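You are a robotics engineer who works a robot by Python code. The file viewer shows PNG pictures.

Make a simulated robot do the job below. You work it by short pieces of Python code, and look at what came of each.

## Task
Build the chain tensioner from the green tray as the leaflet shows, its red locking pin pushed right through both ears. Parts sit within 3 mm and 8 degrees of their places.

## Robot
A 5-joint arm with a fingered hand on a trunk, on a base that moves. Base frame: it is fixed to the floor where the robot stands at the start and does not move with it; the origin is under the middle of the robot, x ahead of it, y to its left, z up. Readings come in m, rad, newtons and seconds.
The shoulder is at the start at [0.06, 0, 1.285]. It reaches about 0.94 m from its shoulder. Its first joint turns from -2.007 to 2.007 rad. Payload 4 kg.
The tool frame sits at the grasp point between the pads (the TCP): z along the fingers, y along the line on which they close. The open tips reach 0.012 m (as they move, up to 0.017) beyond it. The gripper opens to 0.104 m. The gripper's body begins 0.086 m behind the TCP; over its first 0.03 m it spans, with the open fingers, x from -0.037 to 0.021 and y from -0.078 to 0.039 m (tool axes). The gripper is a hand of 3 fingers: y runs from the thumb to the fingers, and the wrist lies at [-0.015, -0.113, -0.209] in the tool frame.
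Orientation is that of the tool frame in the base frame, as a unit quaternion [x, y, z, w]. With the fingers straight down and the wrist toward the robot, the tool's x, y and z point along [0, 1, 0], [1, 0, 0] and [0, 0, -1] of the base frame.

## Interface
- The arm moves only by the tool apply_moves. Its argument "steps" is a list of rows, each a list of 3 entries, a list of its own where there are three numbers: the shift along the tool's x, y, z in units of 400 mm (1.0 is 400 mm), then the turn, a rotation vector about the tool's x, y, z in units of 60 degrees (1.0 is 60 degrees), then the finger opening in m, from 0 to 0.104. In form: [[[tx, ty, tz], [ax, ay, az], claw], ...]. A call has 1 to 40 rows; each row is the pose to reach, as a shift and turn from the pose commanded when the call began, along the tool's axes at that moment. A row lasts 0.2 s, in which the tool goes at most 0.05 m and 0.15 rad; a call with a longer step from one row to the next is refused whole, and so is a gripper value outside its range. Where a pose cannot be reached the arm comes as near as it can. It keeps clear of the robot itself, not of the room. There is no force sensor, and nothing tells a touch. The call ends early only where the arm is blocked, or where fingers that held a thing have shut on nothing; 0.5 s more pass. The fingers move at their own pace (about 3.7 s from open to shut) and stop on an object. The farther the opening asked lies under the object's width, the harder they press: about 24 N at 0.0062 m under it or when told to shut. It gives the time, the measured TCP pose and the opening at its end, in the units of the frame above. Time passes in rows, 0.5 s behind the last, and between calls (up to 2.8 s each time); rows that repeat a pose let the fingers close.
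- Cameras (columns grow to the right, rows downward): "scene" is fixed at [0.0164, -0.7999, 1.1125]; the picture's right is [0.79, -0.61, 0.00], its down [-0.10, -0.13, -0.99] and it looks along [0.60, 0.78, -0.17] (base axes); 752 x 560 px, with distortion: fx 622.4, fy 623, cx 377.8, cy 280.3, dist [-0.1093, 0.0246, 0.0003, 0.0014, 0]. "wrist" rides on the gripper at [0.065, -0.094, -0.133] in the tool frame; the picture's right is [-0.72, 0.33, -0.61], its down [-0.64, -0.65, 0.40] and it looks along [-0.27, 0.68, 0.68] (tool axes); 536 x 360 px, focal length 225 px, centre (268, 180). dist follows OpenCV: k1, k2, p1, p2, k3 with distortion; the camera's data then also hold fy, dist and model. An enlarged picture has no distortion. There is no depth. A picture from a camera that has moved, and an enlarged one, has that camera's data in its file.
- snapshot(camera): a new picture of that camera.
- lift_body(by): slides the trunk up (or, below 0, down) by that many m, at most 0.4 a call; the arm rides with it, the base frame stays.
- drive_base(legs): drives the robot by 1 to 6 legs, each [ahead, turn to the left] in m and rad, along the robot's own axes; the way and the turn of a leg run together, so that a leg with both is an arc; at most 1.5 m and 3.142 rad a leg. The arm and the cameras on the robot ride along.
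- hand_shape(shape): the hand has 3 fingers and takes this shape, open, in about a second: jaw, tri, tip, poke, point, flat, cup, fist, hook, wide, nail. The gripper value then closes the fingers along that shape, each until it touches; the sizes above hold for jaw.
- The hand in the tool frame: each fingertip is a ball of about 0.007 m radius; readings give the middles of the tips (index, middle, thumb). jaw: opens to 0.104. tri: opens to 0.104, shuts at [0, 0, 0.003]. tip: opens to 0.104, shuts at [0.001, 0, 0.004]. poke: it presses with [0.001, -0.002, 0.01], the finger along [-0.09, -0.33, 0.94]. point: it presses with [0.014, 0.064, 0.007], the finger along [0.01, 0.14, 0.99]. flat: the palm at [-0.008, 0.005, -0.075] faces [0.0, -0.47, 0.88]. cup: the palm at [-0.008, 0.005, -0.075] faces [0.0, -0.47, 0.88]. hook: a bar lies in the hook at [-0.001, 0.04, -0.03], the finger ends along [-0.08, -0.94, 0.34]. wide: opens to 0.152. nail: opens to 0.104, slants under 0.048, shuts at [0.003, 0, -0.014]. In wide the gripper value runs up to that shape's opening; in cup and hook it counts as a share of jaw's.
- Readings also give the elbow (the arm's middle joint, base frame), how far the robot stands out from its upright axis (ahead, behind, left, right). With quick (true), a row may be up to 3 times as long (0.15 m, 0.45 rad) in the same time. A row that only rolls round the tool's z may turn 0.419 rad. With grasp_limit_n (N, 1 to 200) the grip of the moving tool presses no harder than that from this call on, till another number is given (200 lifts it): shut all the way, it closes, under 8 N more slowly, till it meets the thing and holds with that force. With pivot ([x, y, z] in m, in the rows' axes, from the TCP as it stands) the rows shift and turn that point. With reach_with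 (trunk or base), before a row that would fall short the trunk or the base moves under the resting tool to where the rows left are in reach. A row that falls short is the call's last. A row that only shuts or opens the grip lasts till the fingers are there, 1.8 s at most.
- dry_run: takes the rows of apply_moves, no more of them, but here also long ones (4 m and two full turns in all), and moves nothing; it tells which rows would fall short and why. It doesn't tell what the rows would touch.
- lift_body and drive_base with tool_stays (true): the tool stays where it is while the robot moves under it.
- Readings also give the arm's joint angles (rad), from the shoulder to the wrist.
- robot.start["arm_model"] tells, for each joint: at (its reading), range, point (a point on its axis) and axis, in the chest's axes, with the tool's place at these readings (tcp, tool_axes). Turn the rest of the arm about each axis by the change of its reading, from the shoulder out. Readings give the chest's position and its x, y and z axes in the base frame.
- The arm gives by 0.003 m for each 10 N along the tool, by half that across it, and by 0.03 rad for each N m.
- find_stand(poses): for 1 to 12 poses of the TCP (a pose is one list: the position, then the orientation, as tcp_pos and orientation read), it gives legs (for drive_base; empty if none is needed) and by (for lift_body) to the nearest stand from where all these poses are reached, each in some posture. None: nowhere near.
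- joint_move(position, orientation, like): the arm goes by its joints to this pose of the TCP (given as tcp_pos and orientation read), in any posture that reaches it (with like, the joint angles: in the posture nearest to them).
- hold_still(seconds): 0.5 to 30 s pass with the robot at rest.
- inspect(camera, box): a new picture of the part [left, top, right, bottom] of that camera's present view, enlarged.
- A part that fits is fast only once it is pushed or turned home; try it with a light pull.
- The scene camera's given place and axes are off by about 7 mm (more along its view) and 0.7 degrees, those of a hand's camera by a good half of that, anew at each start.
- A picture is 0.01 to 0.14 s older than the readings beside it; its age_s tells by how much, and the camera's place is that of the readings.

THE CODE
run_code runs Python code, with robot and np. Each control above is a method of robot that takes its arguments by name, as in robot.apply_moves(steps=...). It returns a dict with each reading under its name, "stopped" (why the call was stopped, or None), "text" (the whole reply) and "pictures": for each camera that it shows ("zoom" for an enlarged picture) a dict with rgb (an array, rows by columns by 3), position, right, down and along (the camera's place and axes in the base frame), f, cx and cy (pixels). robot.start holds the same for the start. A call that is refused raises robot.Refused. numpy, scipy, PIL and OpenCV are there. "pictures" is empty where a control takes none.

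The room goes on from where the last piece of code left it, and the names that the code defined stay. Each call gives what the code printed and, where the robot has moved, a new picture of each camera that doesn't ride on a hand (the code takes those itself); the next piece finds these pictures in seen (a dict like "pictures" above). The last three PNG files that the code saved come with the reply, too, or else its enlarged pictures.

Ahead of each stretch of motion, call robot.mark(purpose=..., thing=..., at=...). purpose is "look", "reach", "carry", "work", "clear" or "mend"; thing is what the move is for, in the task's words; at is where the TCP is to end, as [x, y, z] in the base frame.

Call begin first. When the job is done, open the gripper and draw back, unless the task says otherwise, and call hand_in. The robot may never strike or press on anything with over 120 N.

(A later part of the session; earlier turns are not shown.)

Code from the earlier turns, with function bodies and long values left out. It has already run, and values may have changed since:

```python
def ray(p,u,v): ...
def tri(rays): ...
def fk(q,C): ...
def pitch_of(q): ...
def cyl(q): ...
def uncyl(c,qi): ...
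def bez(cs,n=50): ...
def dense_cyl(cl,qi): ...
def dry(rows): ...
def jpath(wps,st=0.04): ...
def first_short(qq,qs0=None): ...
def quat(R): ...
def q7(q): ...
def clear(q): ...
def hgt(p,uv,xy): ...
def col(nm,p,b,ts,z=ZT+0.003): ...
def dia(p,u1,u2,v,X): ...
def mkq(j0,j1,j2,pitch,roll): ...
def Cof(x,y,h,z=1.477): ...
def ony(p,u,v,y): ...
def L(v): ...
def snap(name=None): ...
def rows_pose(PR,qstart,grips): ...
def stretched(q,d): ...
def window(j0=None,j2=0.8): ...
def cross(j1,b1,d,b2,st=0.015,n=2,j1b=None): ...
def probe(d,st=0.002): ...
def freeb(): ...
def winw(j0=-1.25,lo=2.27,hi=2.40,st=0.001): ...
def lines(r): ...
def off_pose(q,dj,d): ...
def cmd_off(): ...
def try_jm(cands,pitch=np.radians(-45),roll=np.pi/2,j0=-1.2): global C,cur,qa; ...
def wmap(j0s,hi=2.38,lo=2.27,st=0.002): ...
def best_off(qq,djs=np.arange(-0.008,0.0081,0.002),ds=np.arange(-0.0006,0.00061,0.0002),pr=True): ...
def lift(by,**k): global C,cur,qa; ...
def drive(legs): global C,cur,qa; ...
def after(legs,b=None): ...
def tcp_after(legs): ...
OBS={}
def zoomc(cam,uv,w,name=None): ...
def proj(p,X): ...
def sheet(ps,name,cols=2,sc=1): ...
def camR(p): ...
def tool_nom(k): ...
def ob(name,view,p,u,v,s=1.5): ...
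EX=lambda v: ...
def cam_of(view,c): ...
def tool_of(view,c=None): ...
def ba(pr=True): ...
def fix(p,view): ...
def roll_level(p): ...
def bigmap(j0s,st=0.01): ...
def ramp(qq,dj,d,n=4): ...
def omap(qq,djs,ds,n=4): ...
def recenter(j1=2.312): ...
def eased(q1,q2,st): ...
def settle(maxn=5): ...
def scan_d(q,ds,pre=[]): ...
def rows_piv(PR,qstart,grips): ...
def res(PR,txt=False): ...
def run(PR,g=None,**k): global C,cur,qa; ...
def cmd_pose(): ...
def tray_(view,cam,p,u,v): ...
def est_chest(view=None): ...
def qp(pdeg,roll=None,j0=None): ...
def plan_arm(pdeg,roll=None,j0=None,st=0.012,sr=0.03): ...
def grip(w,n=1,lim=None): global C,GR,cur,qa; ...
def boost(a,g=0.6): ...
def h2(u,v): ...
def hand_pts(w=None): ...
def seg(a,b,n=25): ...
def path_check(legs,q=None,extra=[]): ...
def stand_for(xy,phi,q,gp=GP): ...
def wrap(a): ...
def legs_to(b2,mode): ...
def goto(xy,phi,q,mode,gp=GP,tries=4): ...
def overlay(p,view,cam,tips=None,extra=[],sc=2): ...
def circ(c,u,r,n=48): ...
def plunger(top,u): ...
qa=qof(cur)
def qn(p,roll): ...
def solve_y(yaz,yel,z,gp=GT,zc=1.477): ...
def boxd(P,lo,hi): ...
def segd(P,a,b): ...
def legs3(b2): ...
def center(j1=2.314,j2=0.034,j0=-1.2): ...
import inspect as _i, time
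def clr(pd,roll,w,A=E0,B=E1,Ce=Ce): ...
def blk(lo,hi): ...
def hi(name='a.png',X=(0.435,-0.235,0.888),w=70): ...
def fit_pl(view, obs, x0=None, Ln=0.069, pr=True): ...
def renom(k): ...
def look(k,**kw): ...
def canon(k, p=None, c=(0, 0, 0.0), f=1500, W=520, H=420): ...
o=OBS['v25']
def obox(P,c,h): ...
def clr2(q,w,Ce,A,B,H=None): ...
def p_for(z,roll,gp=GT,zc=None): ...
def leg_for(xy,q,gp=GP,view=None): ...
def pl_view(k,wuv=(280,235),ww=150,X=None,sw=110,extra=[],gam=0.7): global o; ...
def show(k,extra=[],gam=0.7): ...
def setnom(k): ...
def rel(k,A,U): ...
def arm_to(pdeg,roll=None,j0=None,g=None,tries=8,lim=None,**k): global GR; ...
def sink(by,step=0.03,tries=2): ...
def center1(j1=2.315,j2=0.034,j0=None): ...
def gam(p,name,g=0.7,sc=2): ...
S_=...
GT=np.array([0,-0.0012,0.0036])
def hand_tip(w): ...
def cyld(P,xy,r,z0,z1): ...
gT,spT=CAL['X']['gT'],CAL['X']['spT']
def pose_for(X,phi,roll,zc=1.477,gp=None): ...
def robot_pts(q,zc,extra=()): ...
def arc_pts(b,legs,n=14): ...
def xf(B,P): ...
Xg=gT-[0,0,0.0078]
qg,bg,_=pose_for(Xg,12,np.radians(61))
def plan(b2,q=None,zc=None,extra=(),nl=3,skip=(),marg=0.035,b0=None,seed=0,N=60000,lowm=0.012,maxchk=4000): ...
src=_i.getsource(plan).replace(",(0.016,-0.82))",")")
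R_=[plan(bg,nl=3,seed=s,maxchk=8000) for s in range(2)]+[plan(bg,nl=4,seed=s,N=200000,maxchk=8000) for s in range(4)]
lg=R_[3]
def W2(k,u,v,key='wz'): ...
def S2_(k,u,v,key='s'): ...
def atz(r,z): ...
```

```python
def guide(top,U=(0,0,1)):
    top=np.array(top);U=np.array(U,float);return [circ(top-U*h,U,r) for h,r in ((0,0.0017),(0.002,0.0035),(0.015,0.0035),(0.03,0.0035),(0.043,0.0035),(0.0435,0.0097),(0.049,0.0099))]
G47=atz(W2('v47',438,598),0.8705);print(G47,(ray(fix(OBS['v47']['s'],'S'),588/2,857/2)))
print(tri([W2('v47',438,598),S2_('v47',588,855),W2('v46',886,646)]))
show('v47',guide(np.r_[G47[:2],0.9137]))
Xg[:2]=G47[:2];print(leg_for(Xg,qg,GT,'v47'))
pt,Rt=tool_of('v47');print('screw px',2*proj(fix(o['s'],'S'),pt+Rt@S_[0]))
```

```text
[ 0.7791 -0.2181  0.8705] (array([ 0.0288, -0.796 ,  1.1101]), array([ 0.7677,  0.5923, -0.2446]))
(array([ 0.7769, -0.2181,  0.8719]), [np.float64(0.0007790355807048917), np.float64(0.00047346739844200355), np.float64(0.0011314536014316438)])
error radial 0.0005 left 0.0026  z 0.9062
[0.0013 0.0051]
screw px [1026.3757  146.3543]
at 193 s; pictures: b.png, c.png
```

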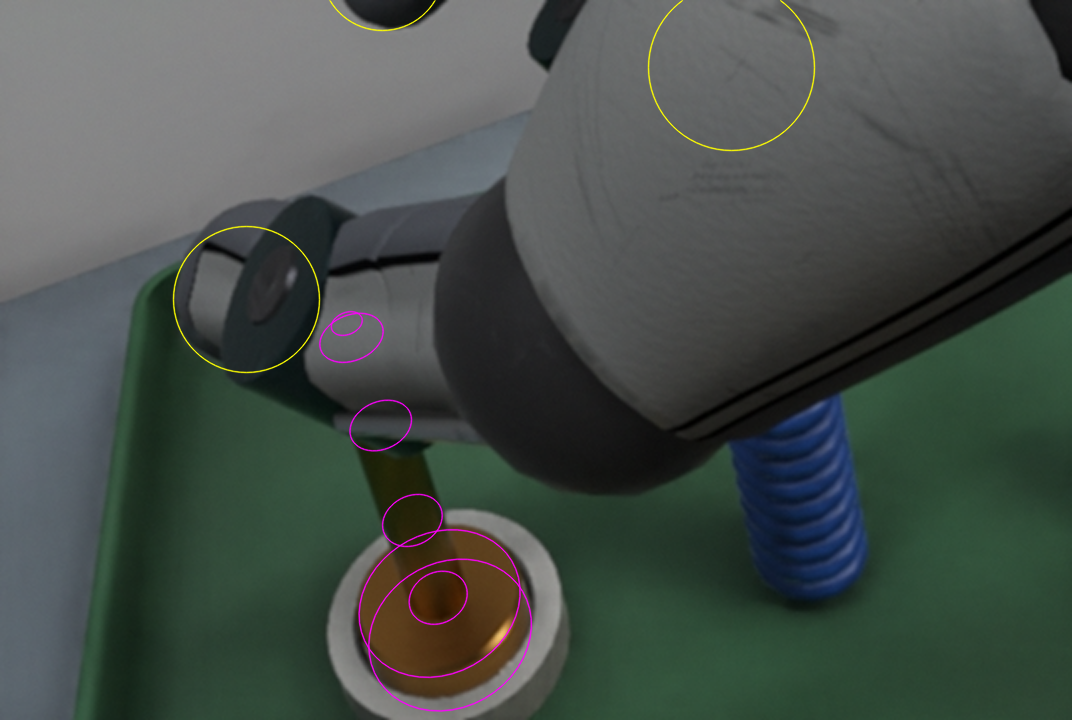

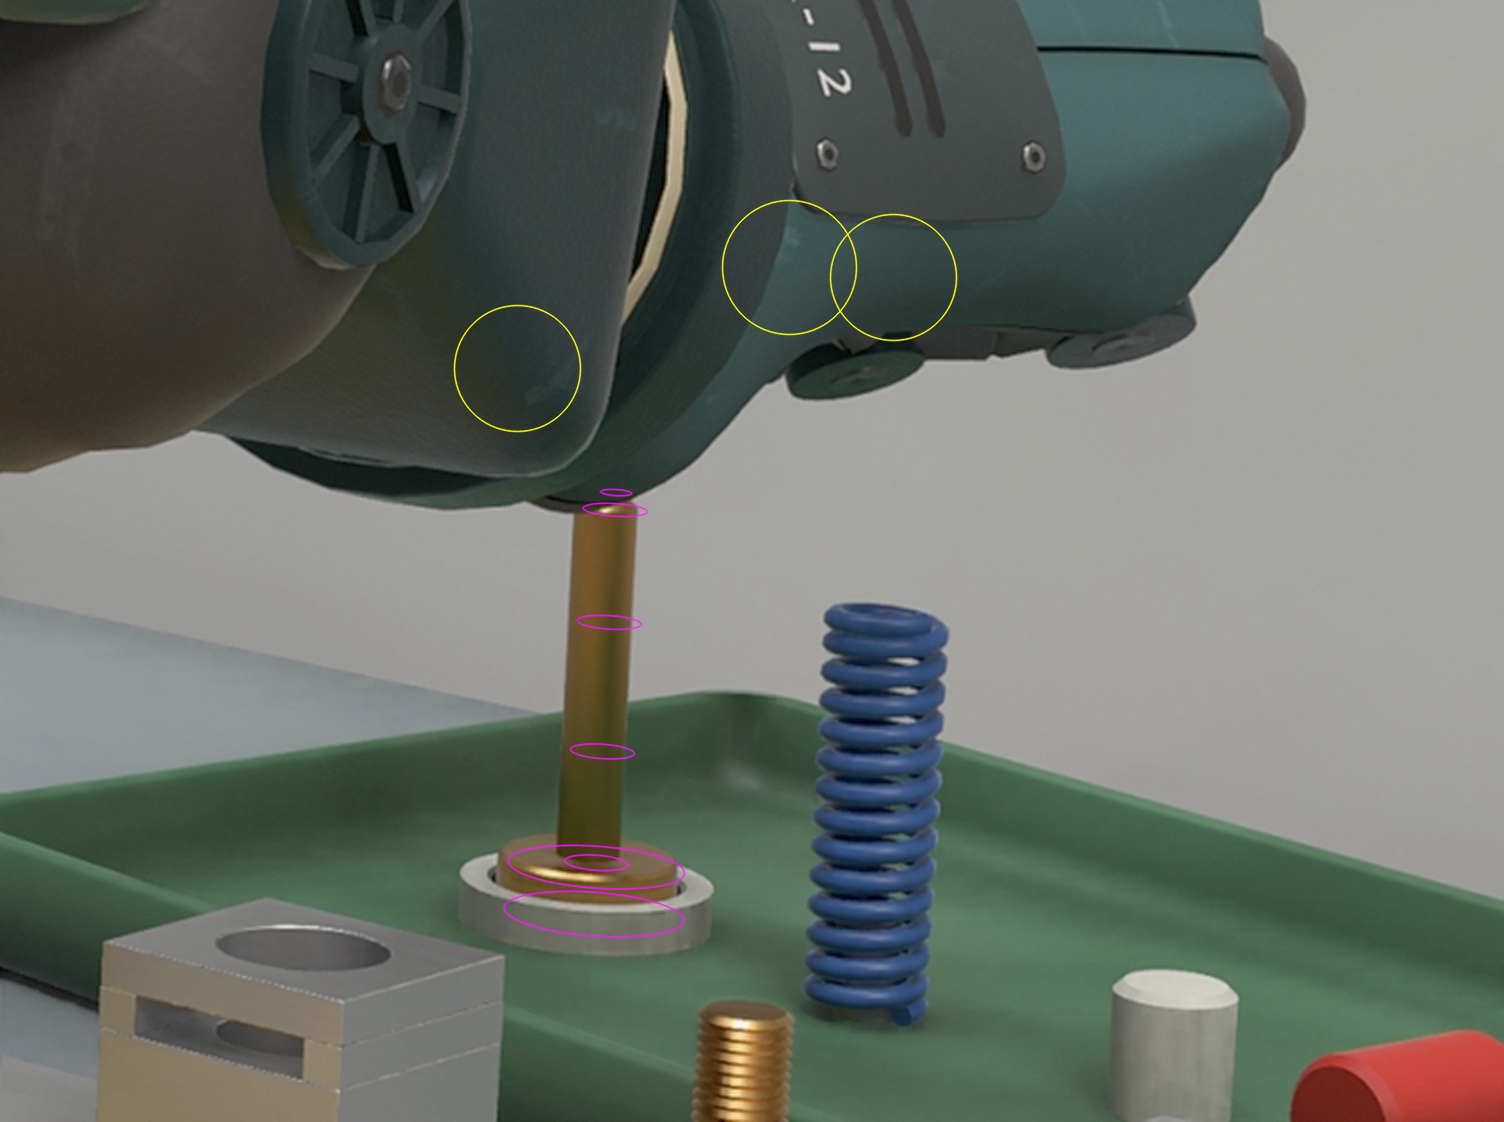

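```python
Xg=np.array([0.7773,-0.2183,0.9059])
print(np.degrees(pitch_of(qg)))
arm_to(21.3,np.radians(61),j0=-1.204,tries=3)
pl_view('v48',X=(0.775,-0.24,0.90),sw=110,wuv=(280,245));print(leg_for(Xg,qa,GT,'v48'))
show('v48',guide(np.r_[Xg[:2],0.9137]));pt,Rt=tool_of('v48');print('screw px',2*proj(fix(o['s'],'S'),pt+Rt@S_[0]))
```

```text
21.522117560421812
  rows 10 ok dj -0.003..0.004 bad 0 want -0.0026 use 0.0000 d -0.00034
[-1.204  2.316  0.035 -0.405  1.063] pitch 21.5 [0.778, -0.2204, 0.907] 0.0282 []
idx [0.0003, 0.0216, 0.0038] [ 0.7972 -0.2296  0.9088]
mid [-0.0094, -0.0045, -0.0474] [ 0.7471 -0.254   0.9261]
thumb [-0.0004, -0.0224, 0.003] [ 0.76   -0.2069  0.9025]
error radial -0.0008 left -0.0005  z 0.9054
[-0.0022 -0.0033]
screw px [954.4305 216.6568]
at 195 s; pictures: scene, a.png, b.png, c.png
```

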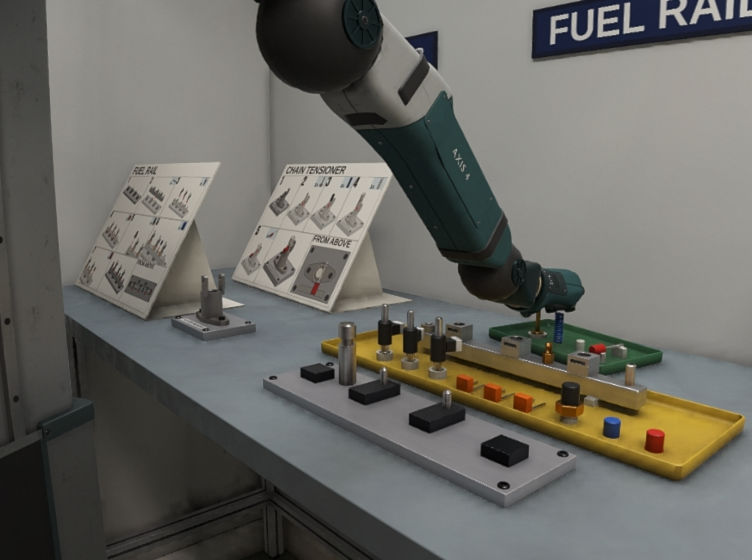

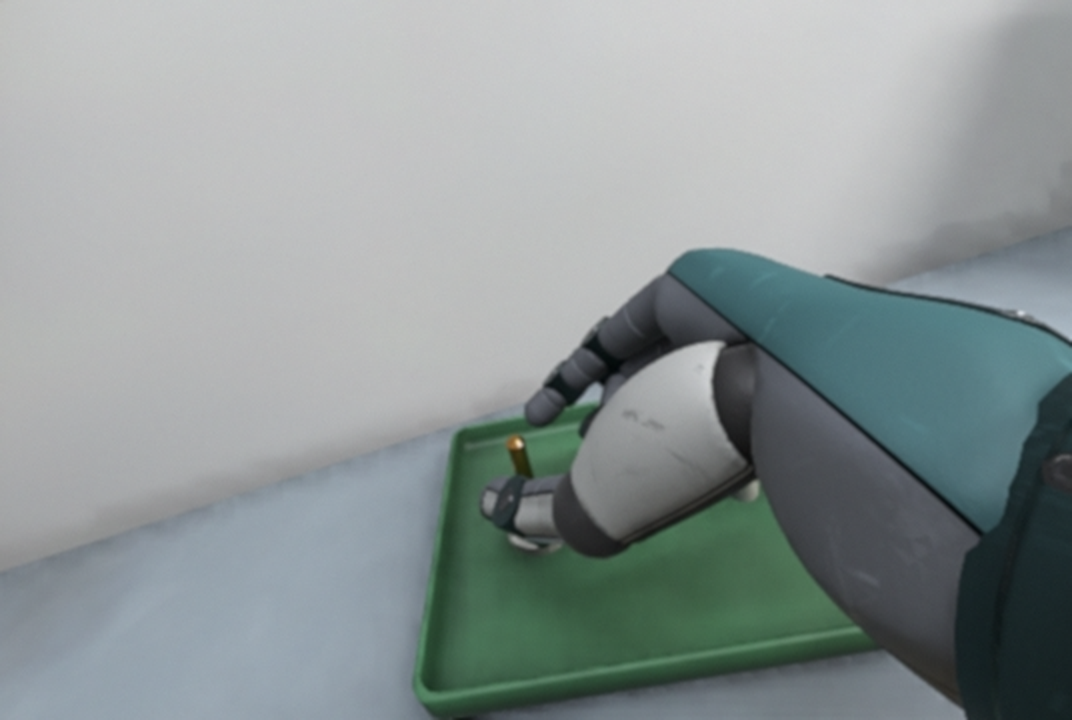

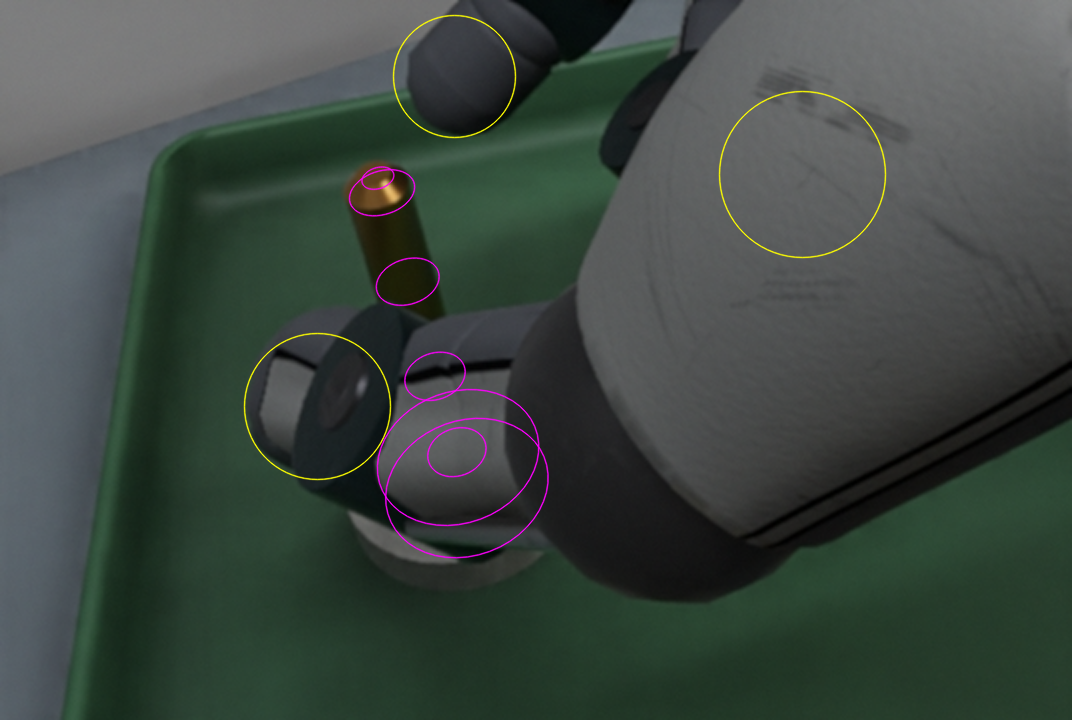

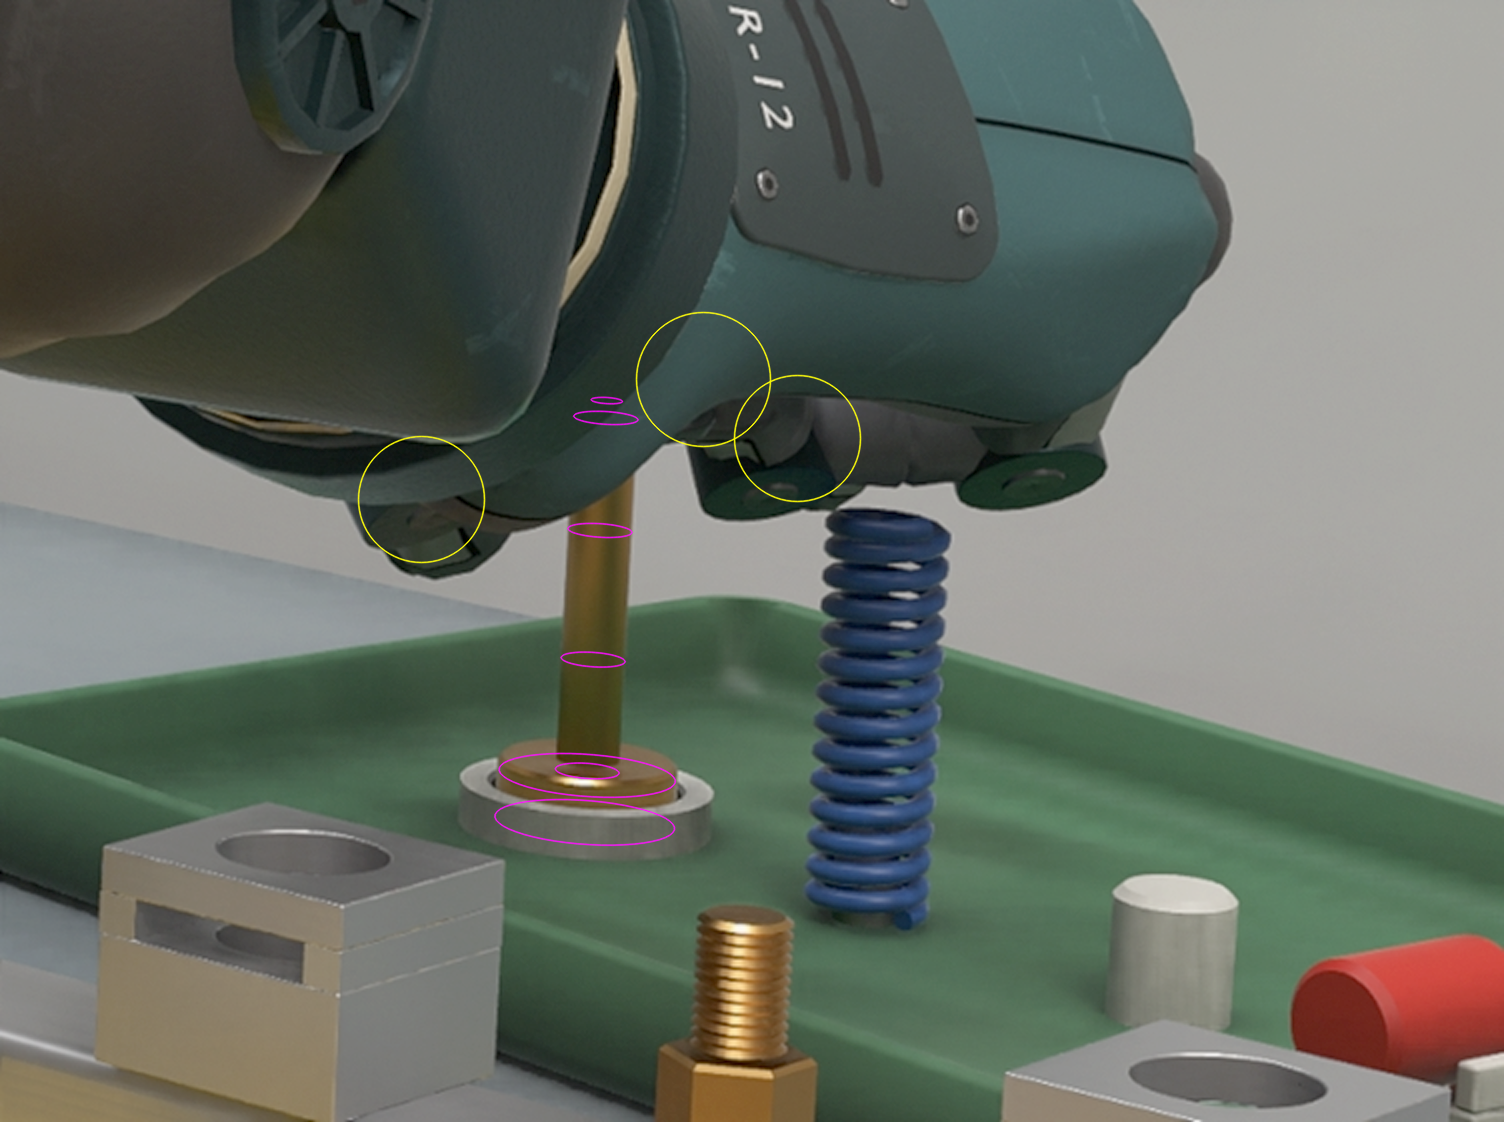

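```python
grip(0.0,3,3)
pl_view('v49',X=(0.775,-0.24,0.90),sw=110,wuv=(280,245));sheet([canon('v48',f=2200),canon('v49',f=2200),canon('v25',OBS['v25']['w'],f=2200)],'a.png',3)
```

```text
grip 0.0018 [[0.0004, 0.0084, 0.0041], [-0.01, -0.0041, -0.0529], [-0.0004, -0.0104, 0.0036]] [-1.206  2.314  0.037 -0.405  1.063] [0.7779, -0.2202, 0.9068] [] 197.1
idx [0.0004, 0.0084, 0.0041] [ 0.7864 -0.2216  0.9071]
mid [-0.01, -0.0041, -0.0529] [ 0.7446 -0.2575  0.929 ]
thumb [-0.0004, -0.0104, 0.0036] [ 0.7703 -0.2123  0.904 ]
at 197 s; pictures: scene, b.png, c.png, a.png
```

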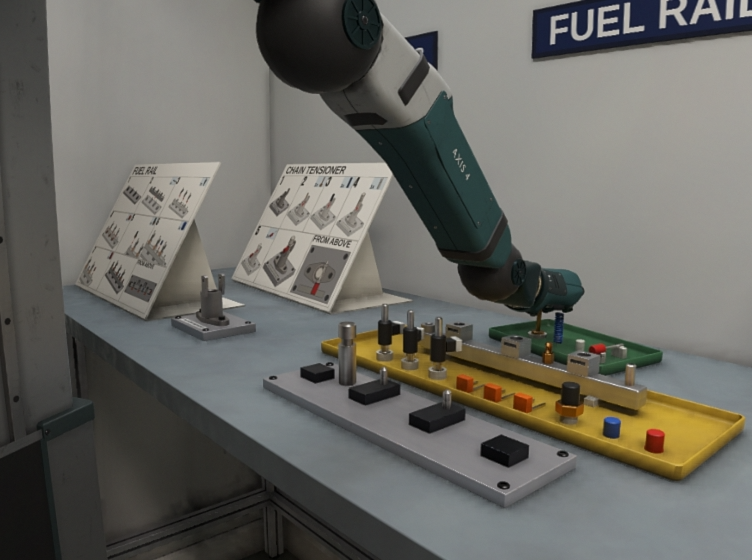

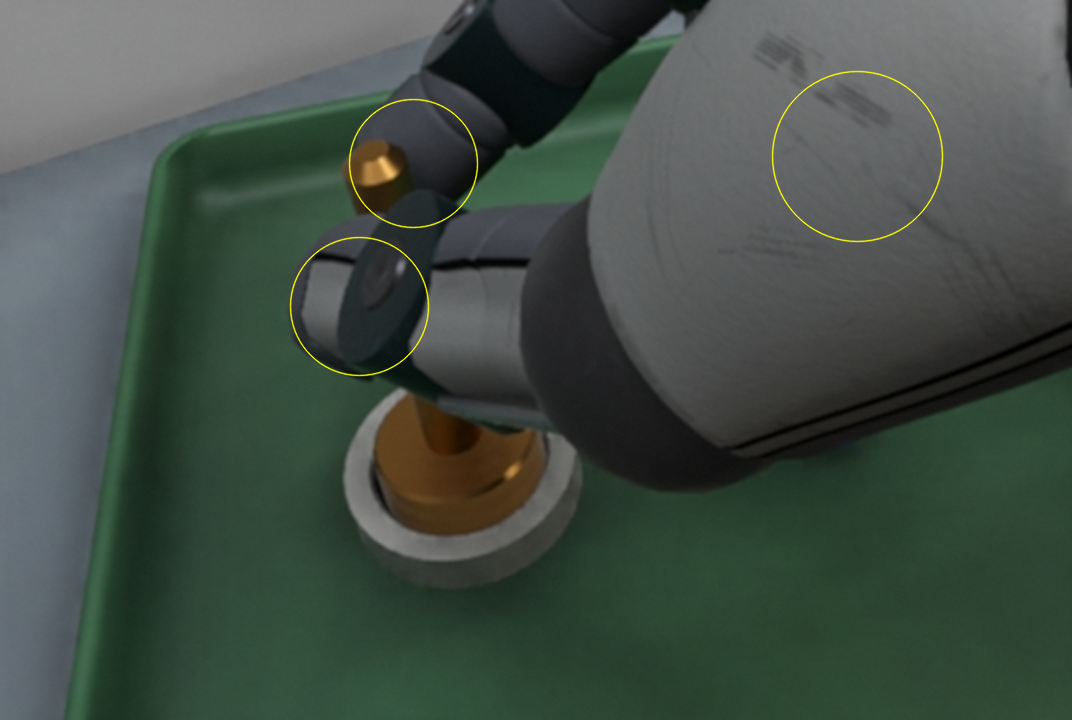

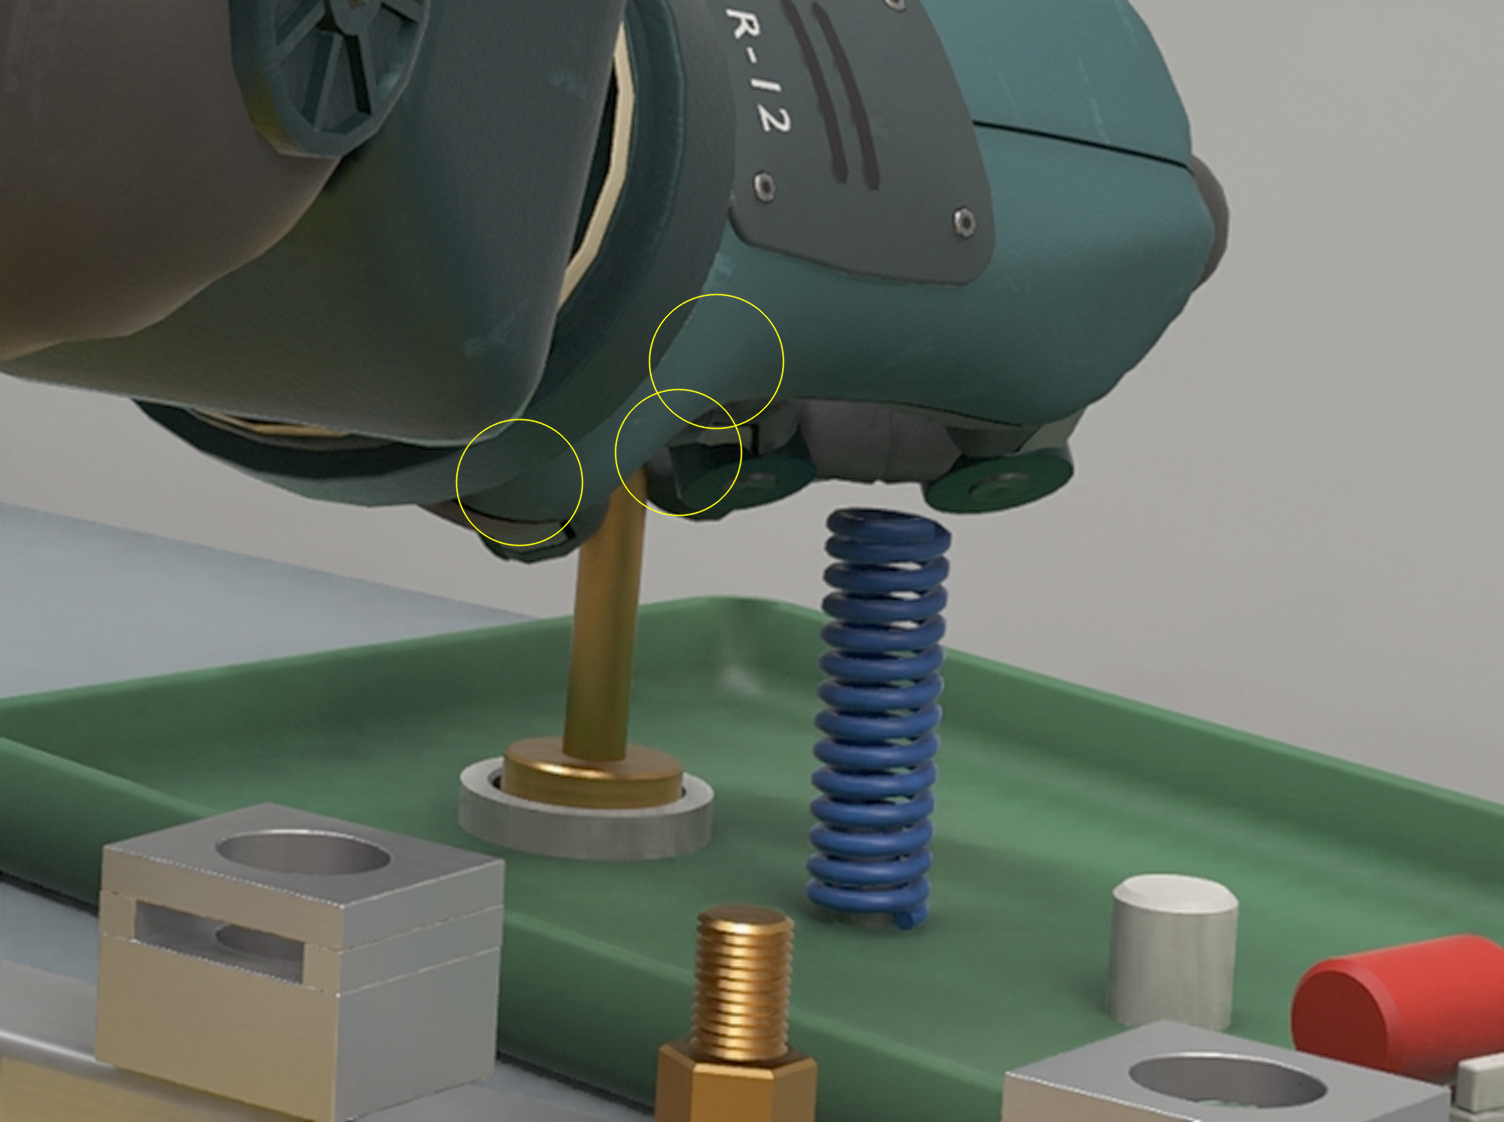

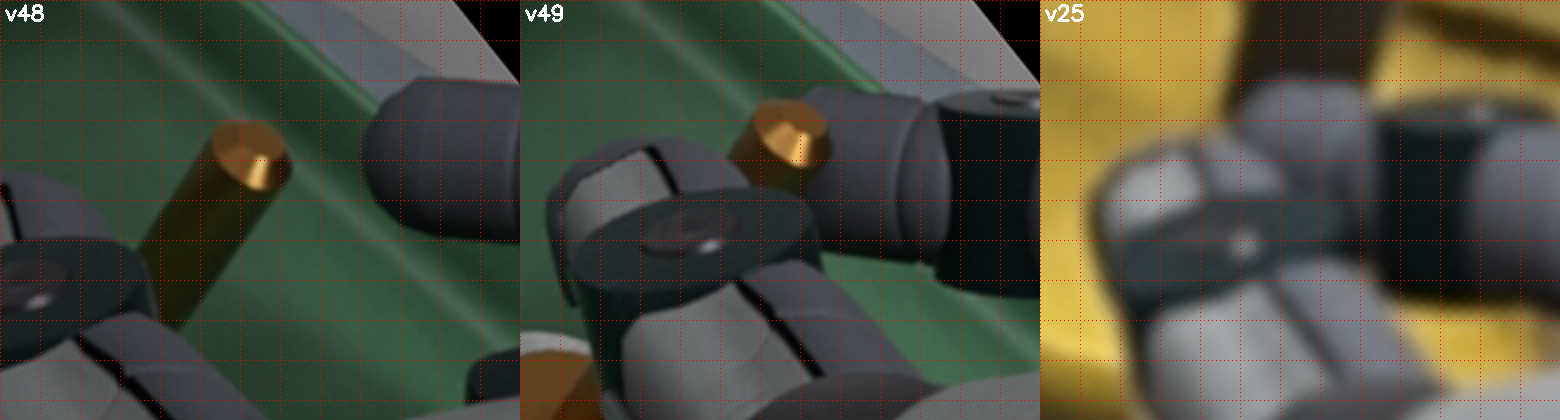

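```python
import inspect as _i
pl_view('v50')
```

```text
idx [0.0004, 0.0084, 0.0041] [ 0.7864 -0.2216  0.9071]
mid [-0.01, -0.0041, -0.0529] [ 0.7446 -0.2575  0.929 ]
thumb [-0.0004, -0.0104, 0.0036] [ 0.7703 -0.2123  0.904 ]
at 197 s; pictures: a.png, b.png, c.png
```

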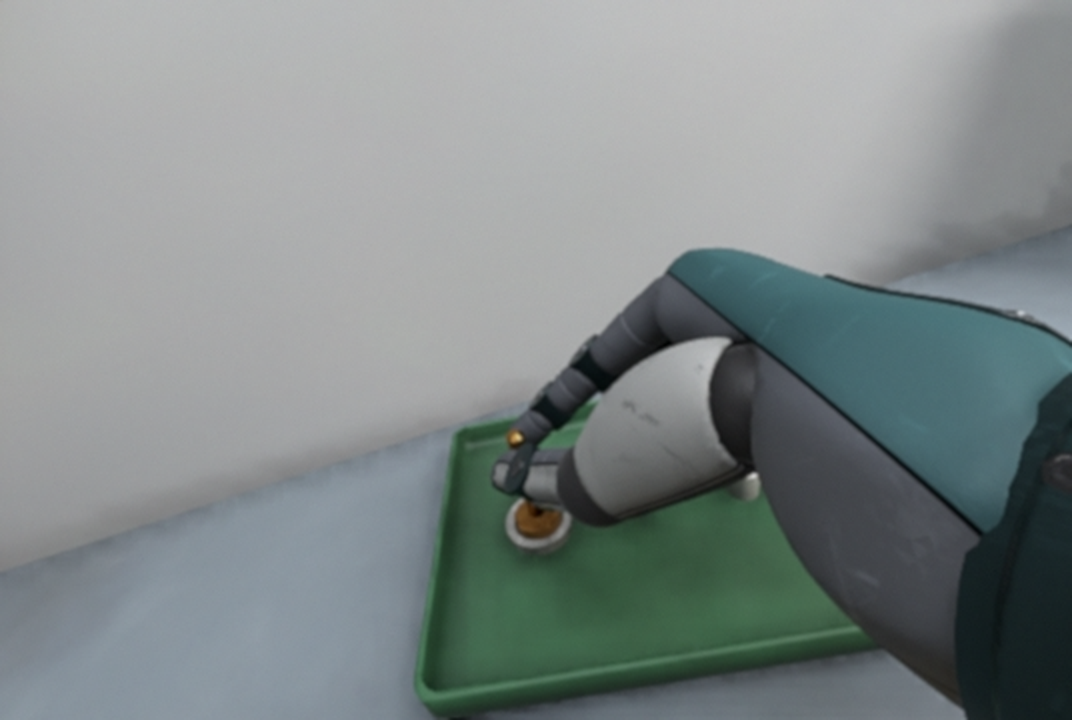

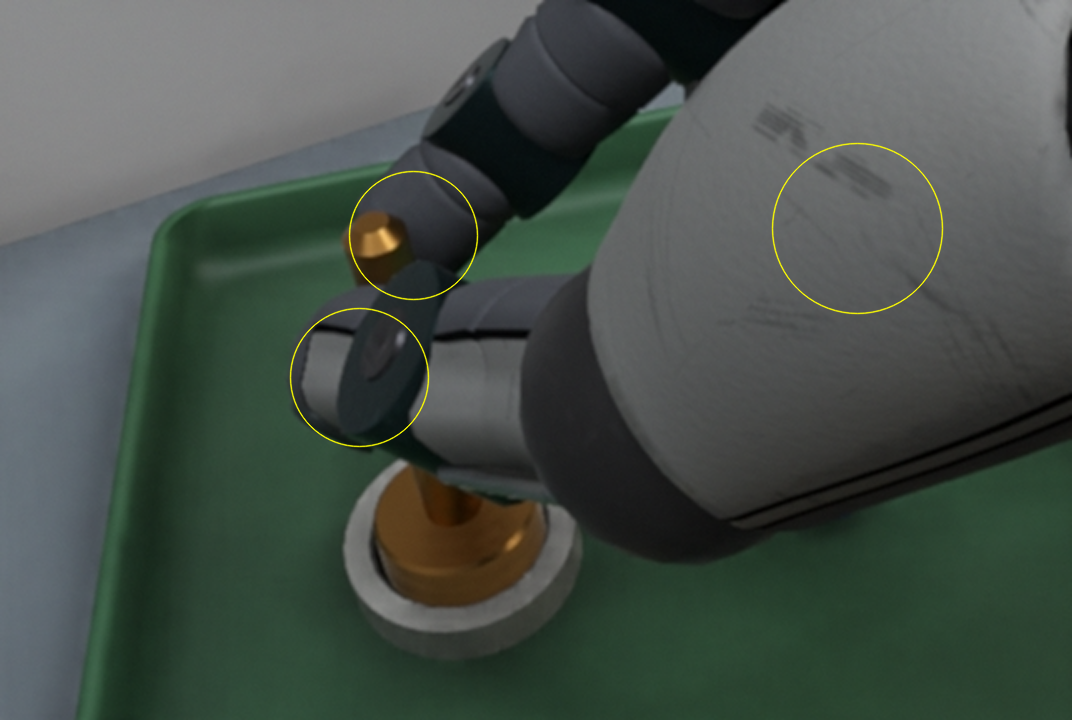

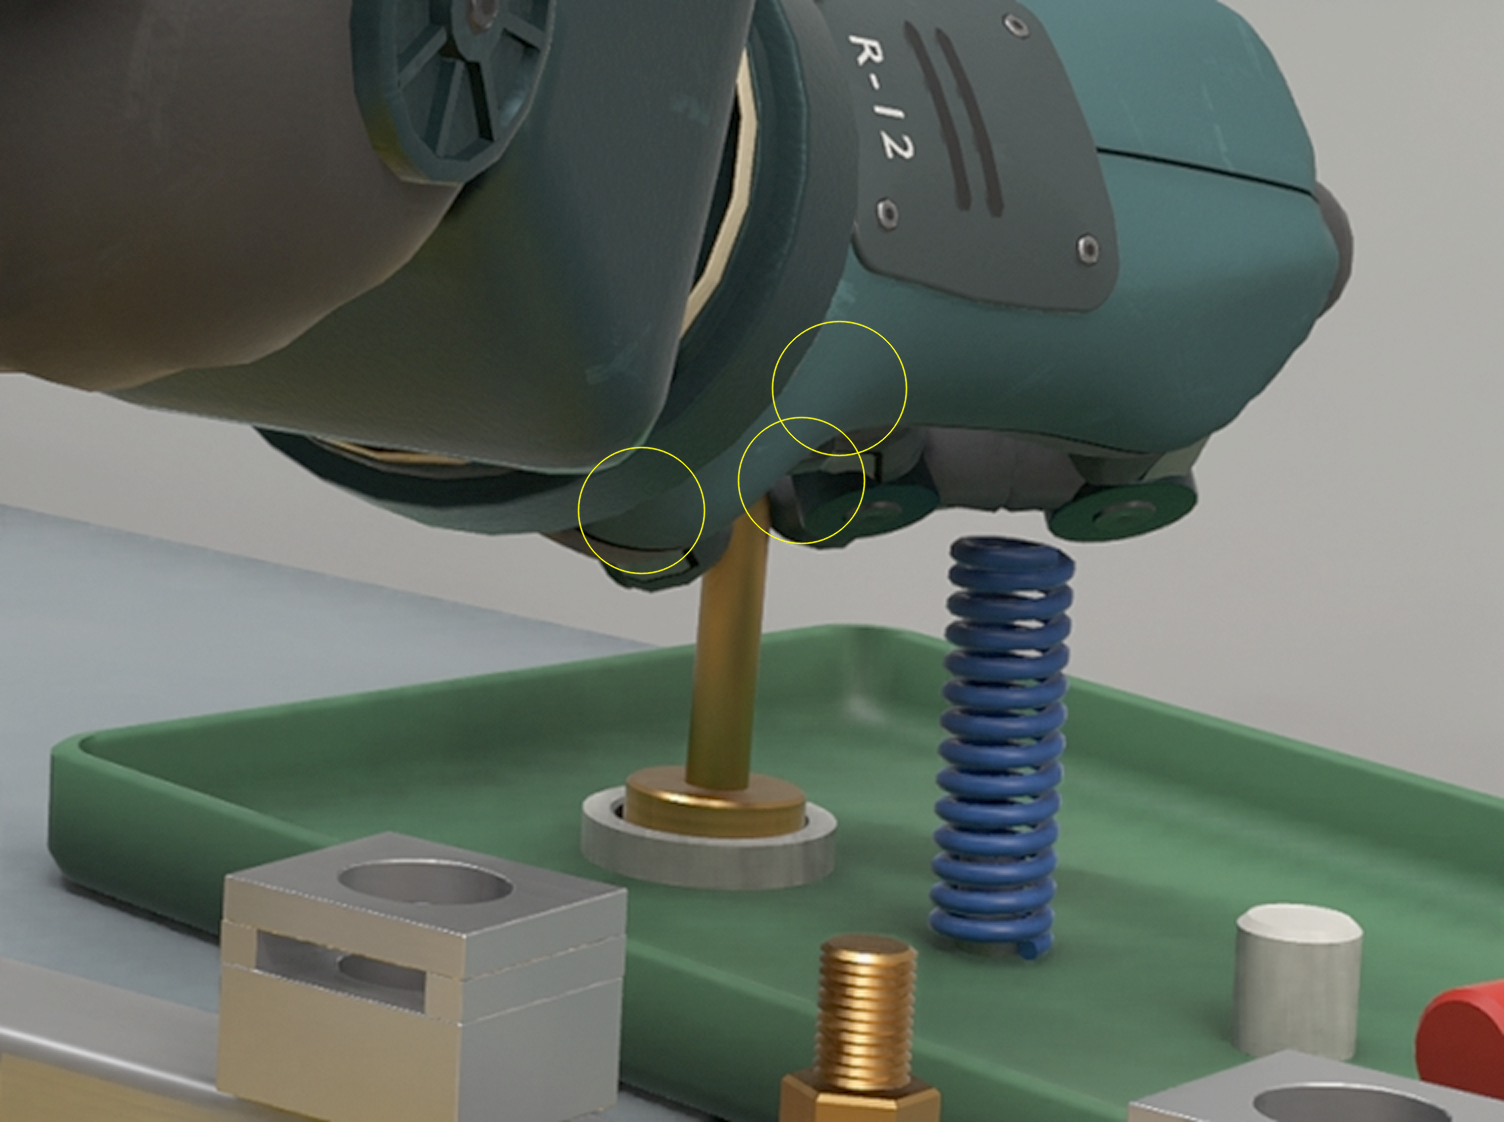

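```python
robot.mark(purpose='carry',thing='brass guide',at=[0.401,0.125,0.935])
ok=arm_to(18.5,qa[4],st=0.008);print(ok)
pl_view('v51')
sheet([canon('v50'),canon('v51')],'a.png')
```

```text
rows 7 ok dj -0.003..0.010 bad 0 want -0.0015 use 0.0000 d -0.00009
[-1.206  2.314  0.035 -0.456  1.065] pitch 18.5 [0.7832, -0.219, 0.9197] 0.0013 []
True
idx [0.0004, 0.0084, 0.0041] [ 0.7917 -0.2205  0.9196]
mid [-0.01, -0.0041, -0.0529] [ 0.7489 -0.2567  0.9389]
thumb [-0.0012, -0.0105, 0.0027] [ 0.7751 -0.2122  0.9157]
at 199 s; pictures: scene, b.png, c.png, a.png
```

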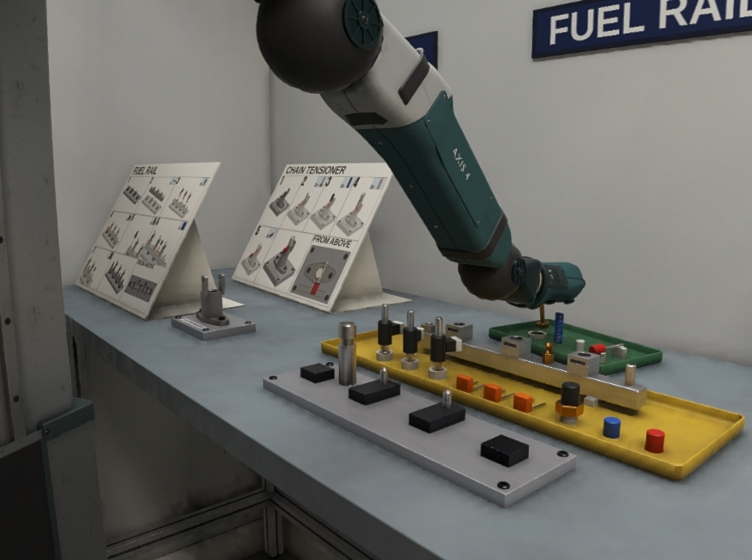

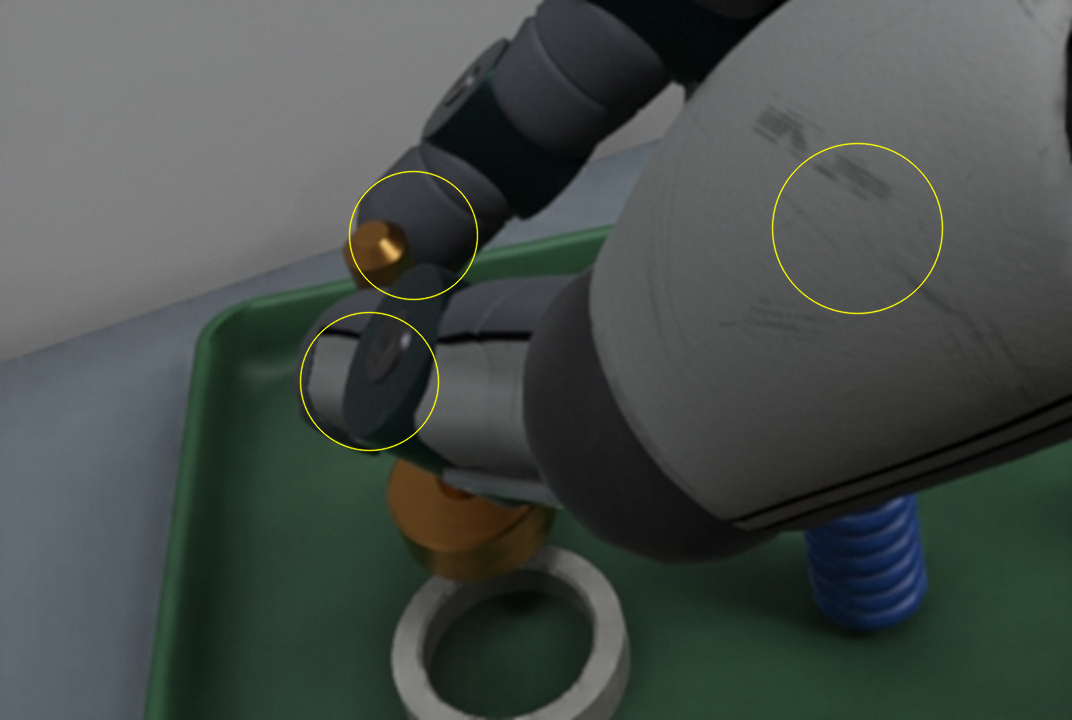

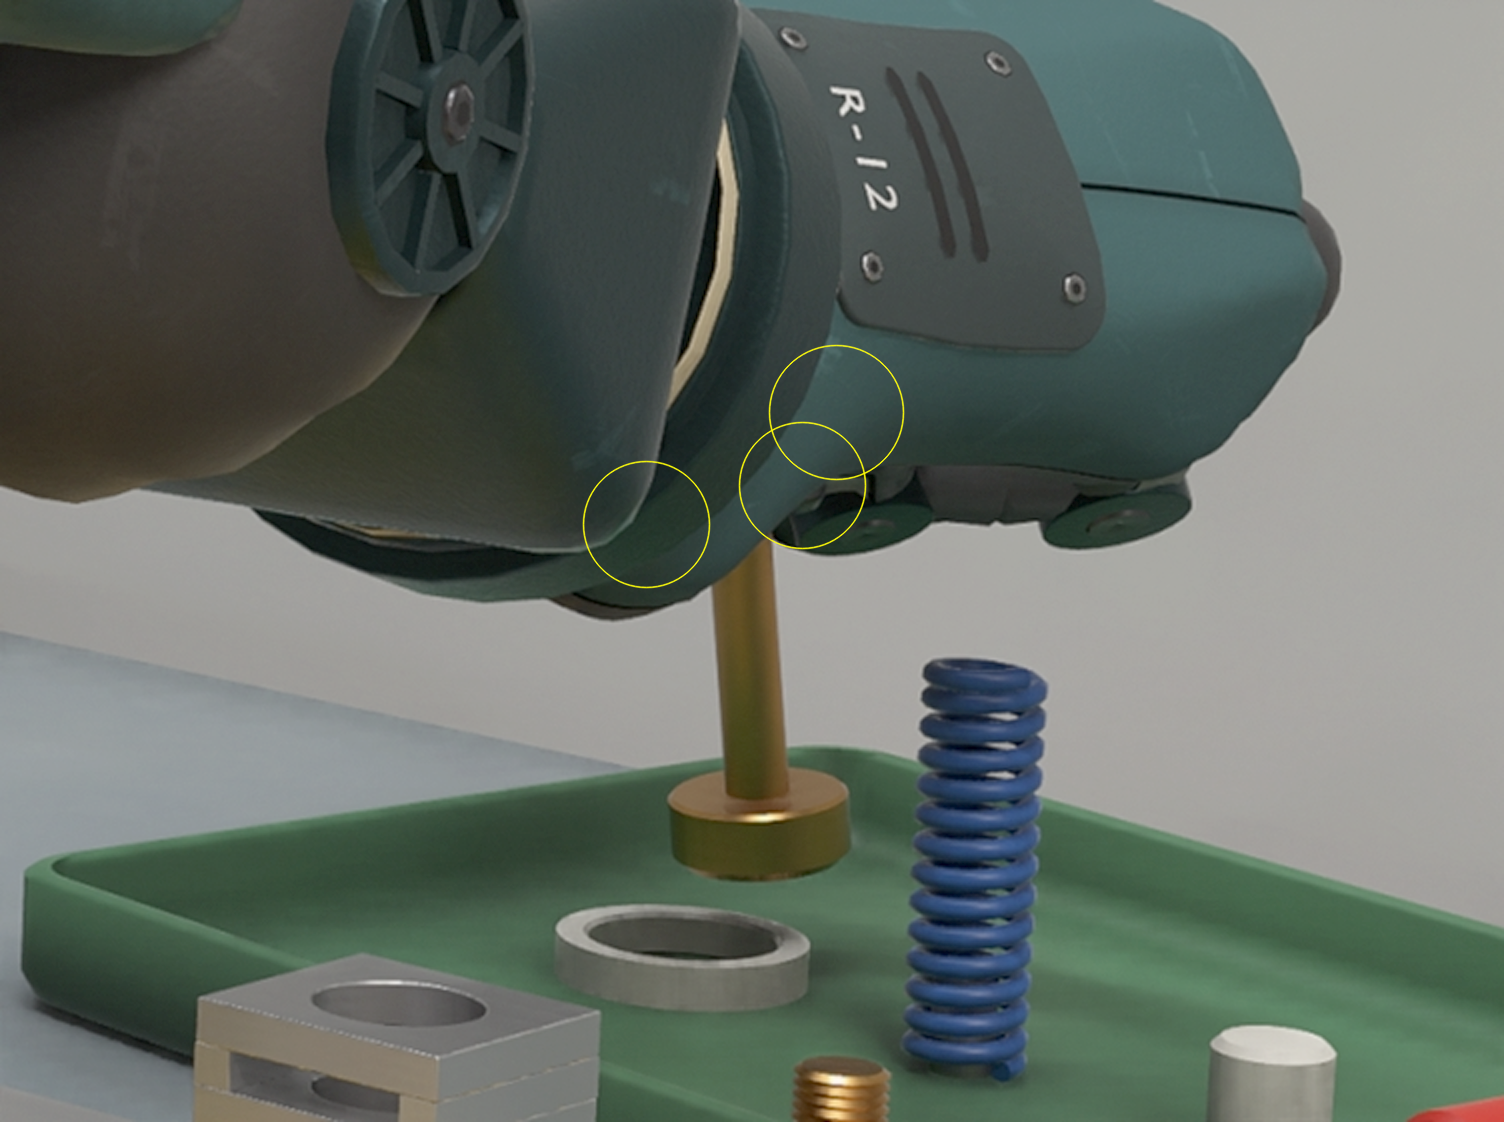

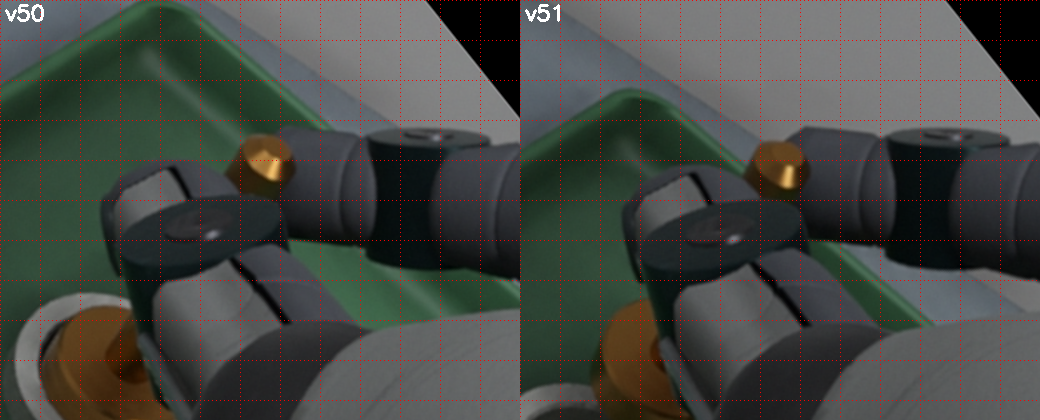

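```python
T,U=fit_pl('v51',[('w',378,236,'c',0,0),('w',388,490,'r',0.0425,0.0099),('w',460,552,'r',0.0425,0.0099),('w',420,540,'r',0.0425,0.0099),('w',460,582,'r',0.0495,0.0099),('w',520,560,'r',0.0495,0.0099),
 ('s',712,590,'s',0,0.0035),('s',777,590,'s',0,0.0035),('s',724,780,'s',0,0.0035),('s',788,780,'s',0,0.0035),('s',669,815,'s',0,0.0099),('s',851,815,'s',0,0.0099),('s',758,793,'c',0.042,0)],[0.783,-0.217,0.926,0,0],Ln=0.05)
show('v51',guide(T,U))
```

```text
res [-0.11 -0.2  -0.16  0.59  0.01  0.62  0.41  0.65  0.29 -0.18  0.34 -0.31  0.27 -0.04 -0.49  0.68  0.1 ]
top [ 0.7842 -0.2168  0.926 ] bottom [ 0.7912 -0.2184  0.8765] az 167.5 el 81.8 lowest 0.8751747634187351
tool: top [ 0.0064  0.0014 -0.0009] axis [ 0.8146  0.0432 -0.5784]
  tip along -0.0075 off -0.0006 side 0.0074
  tip along -0.0088 off 0.0015 side -0.0115
at 199 s; pictures: b.png, c.png
```

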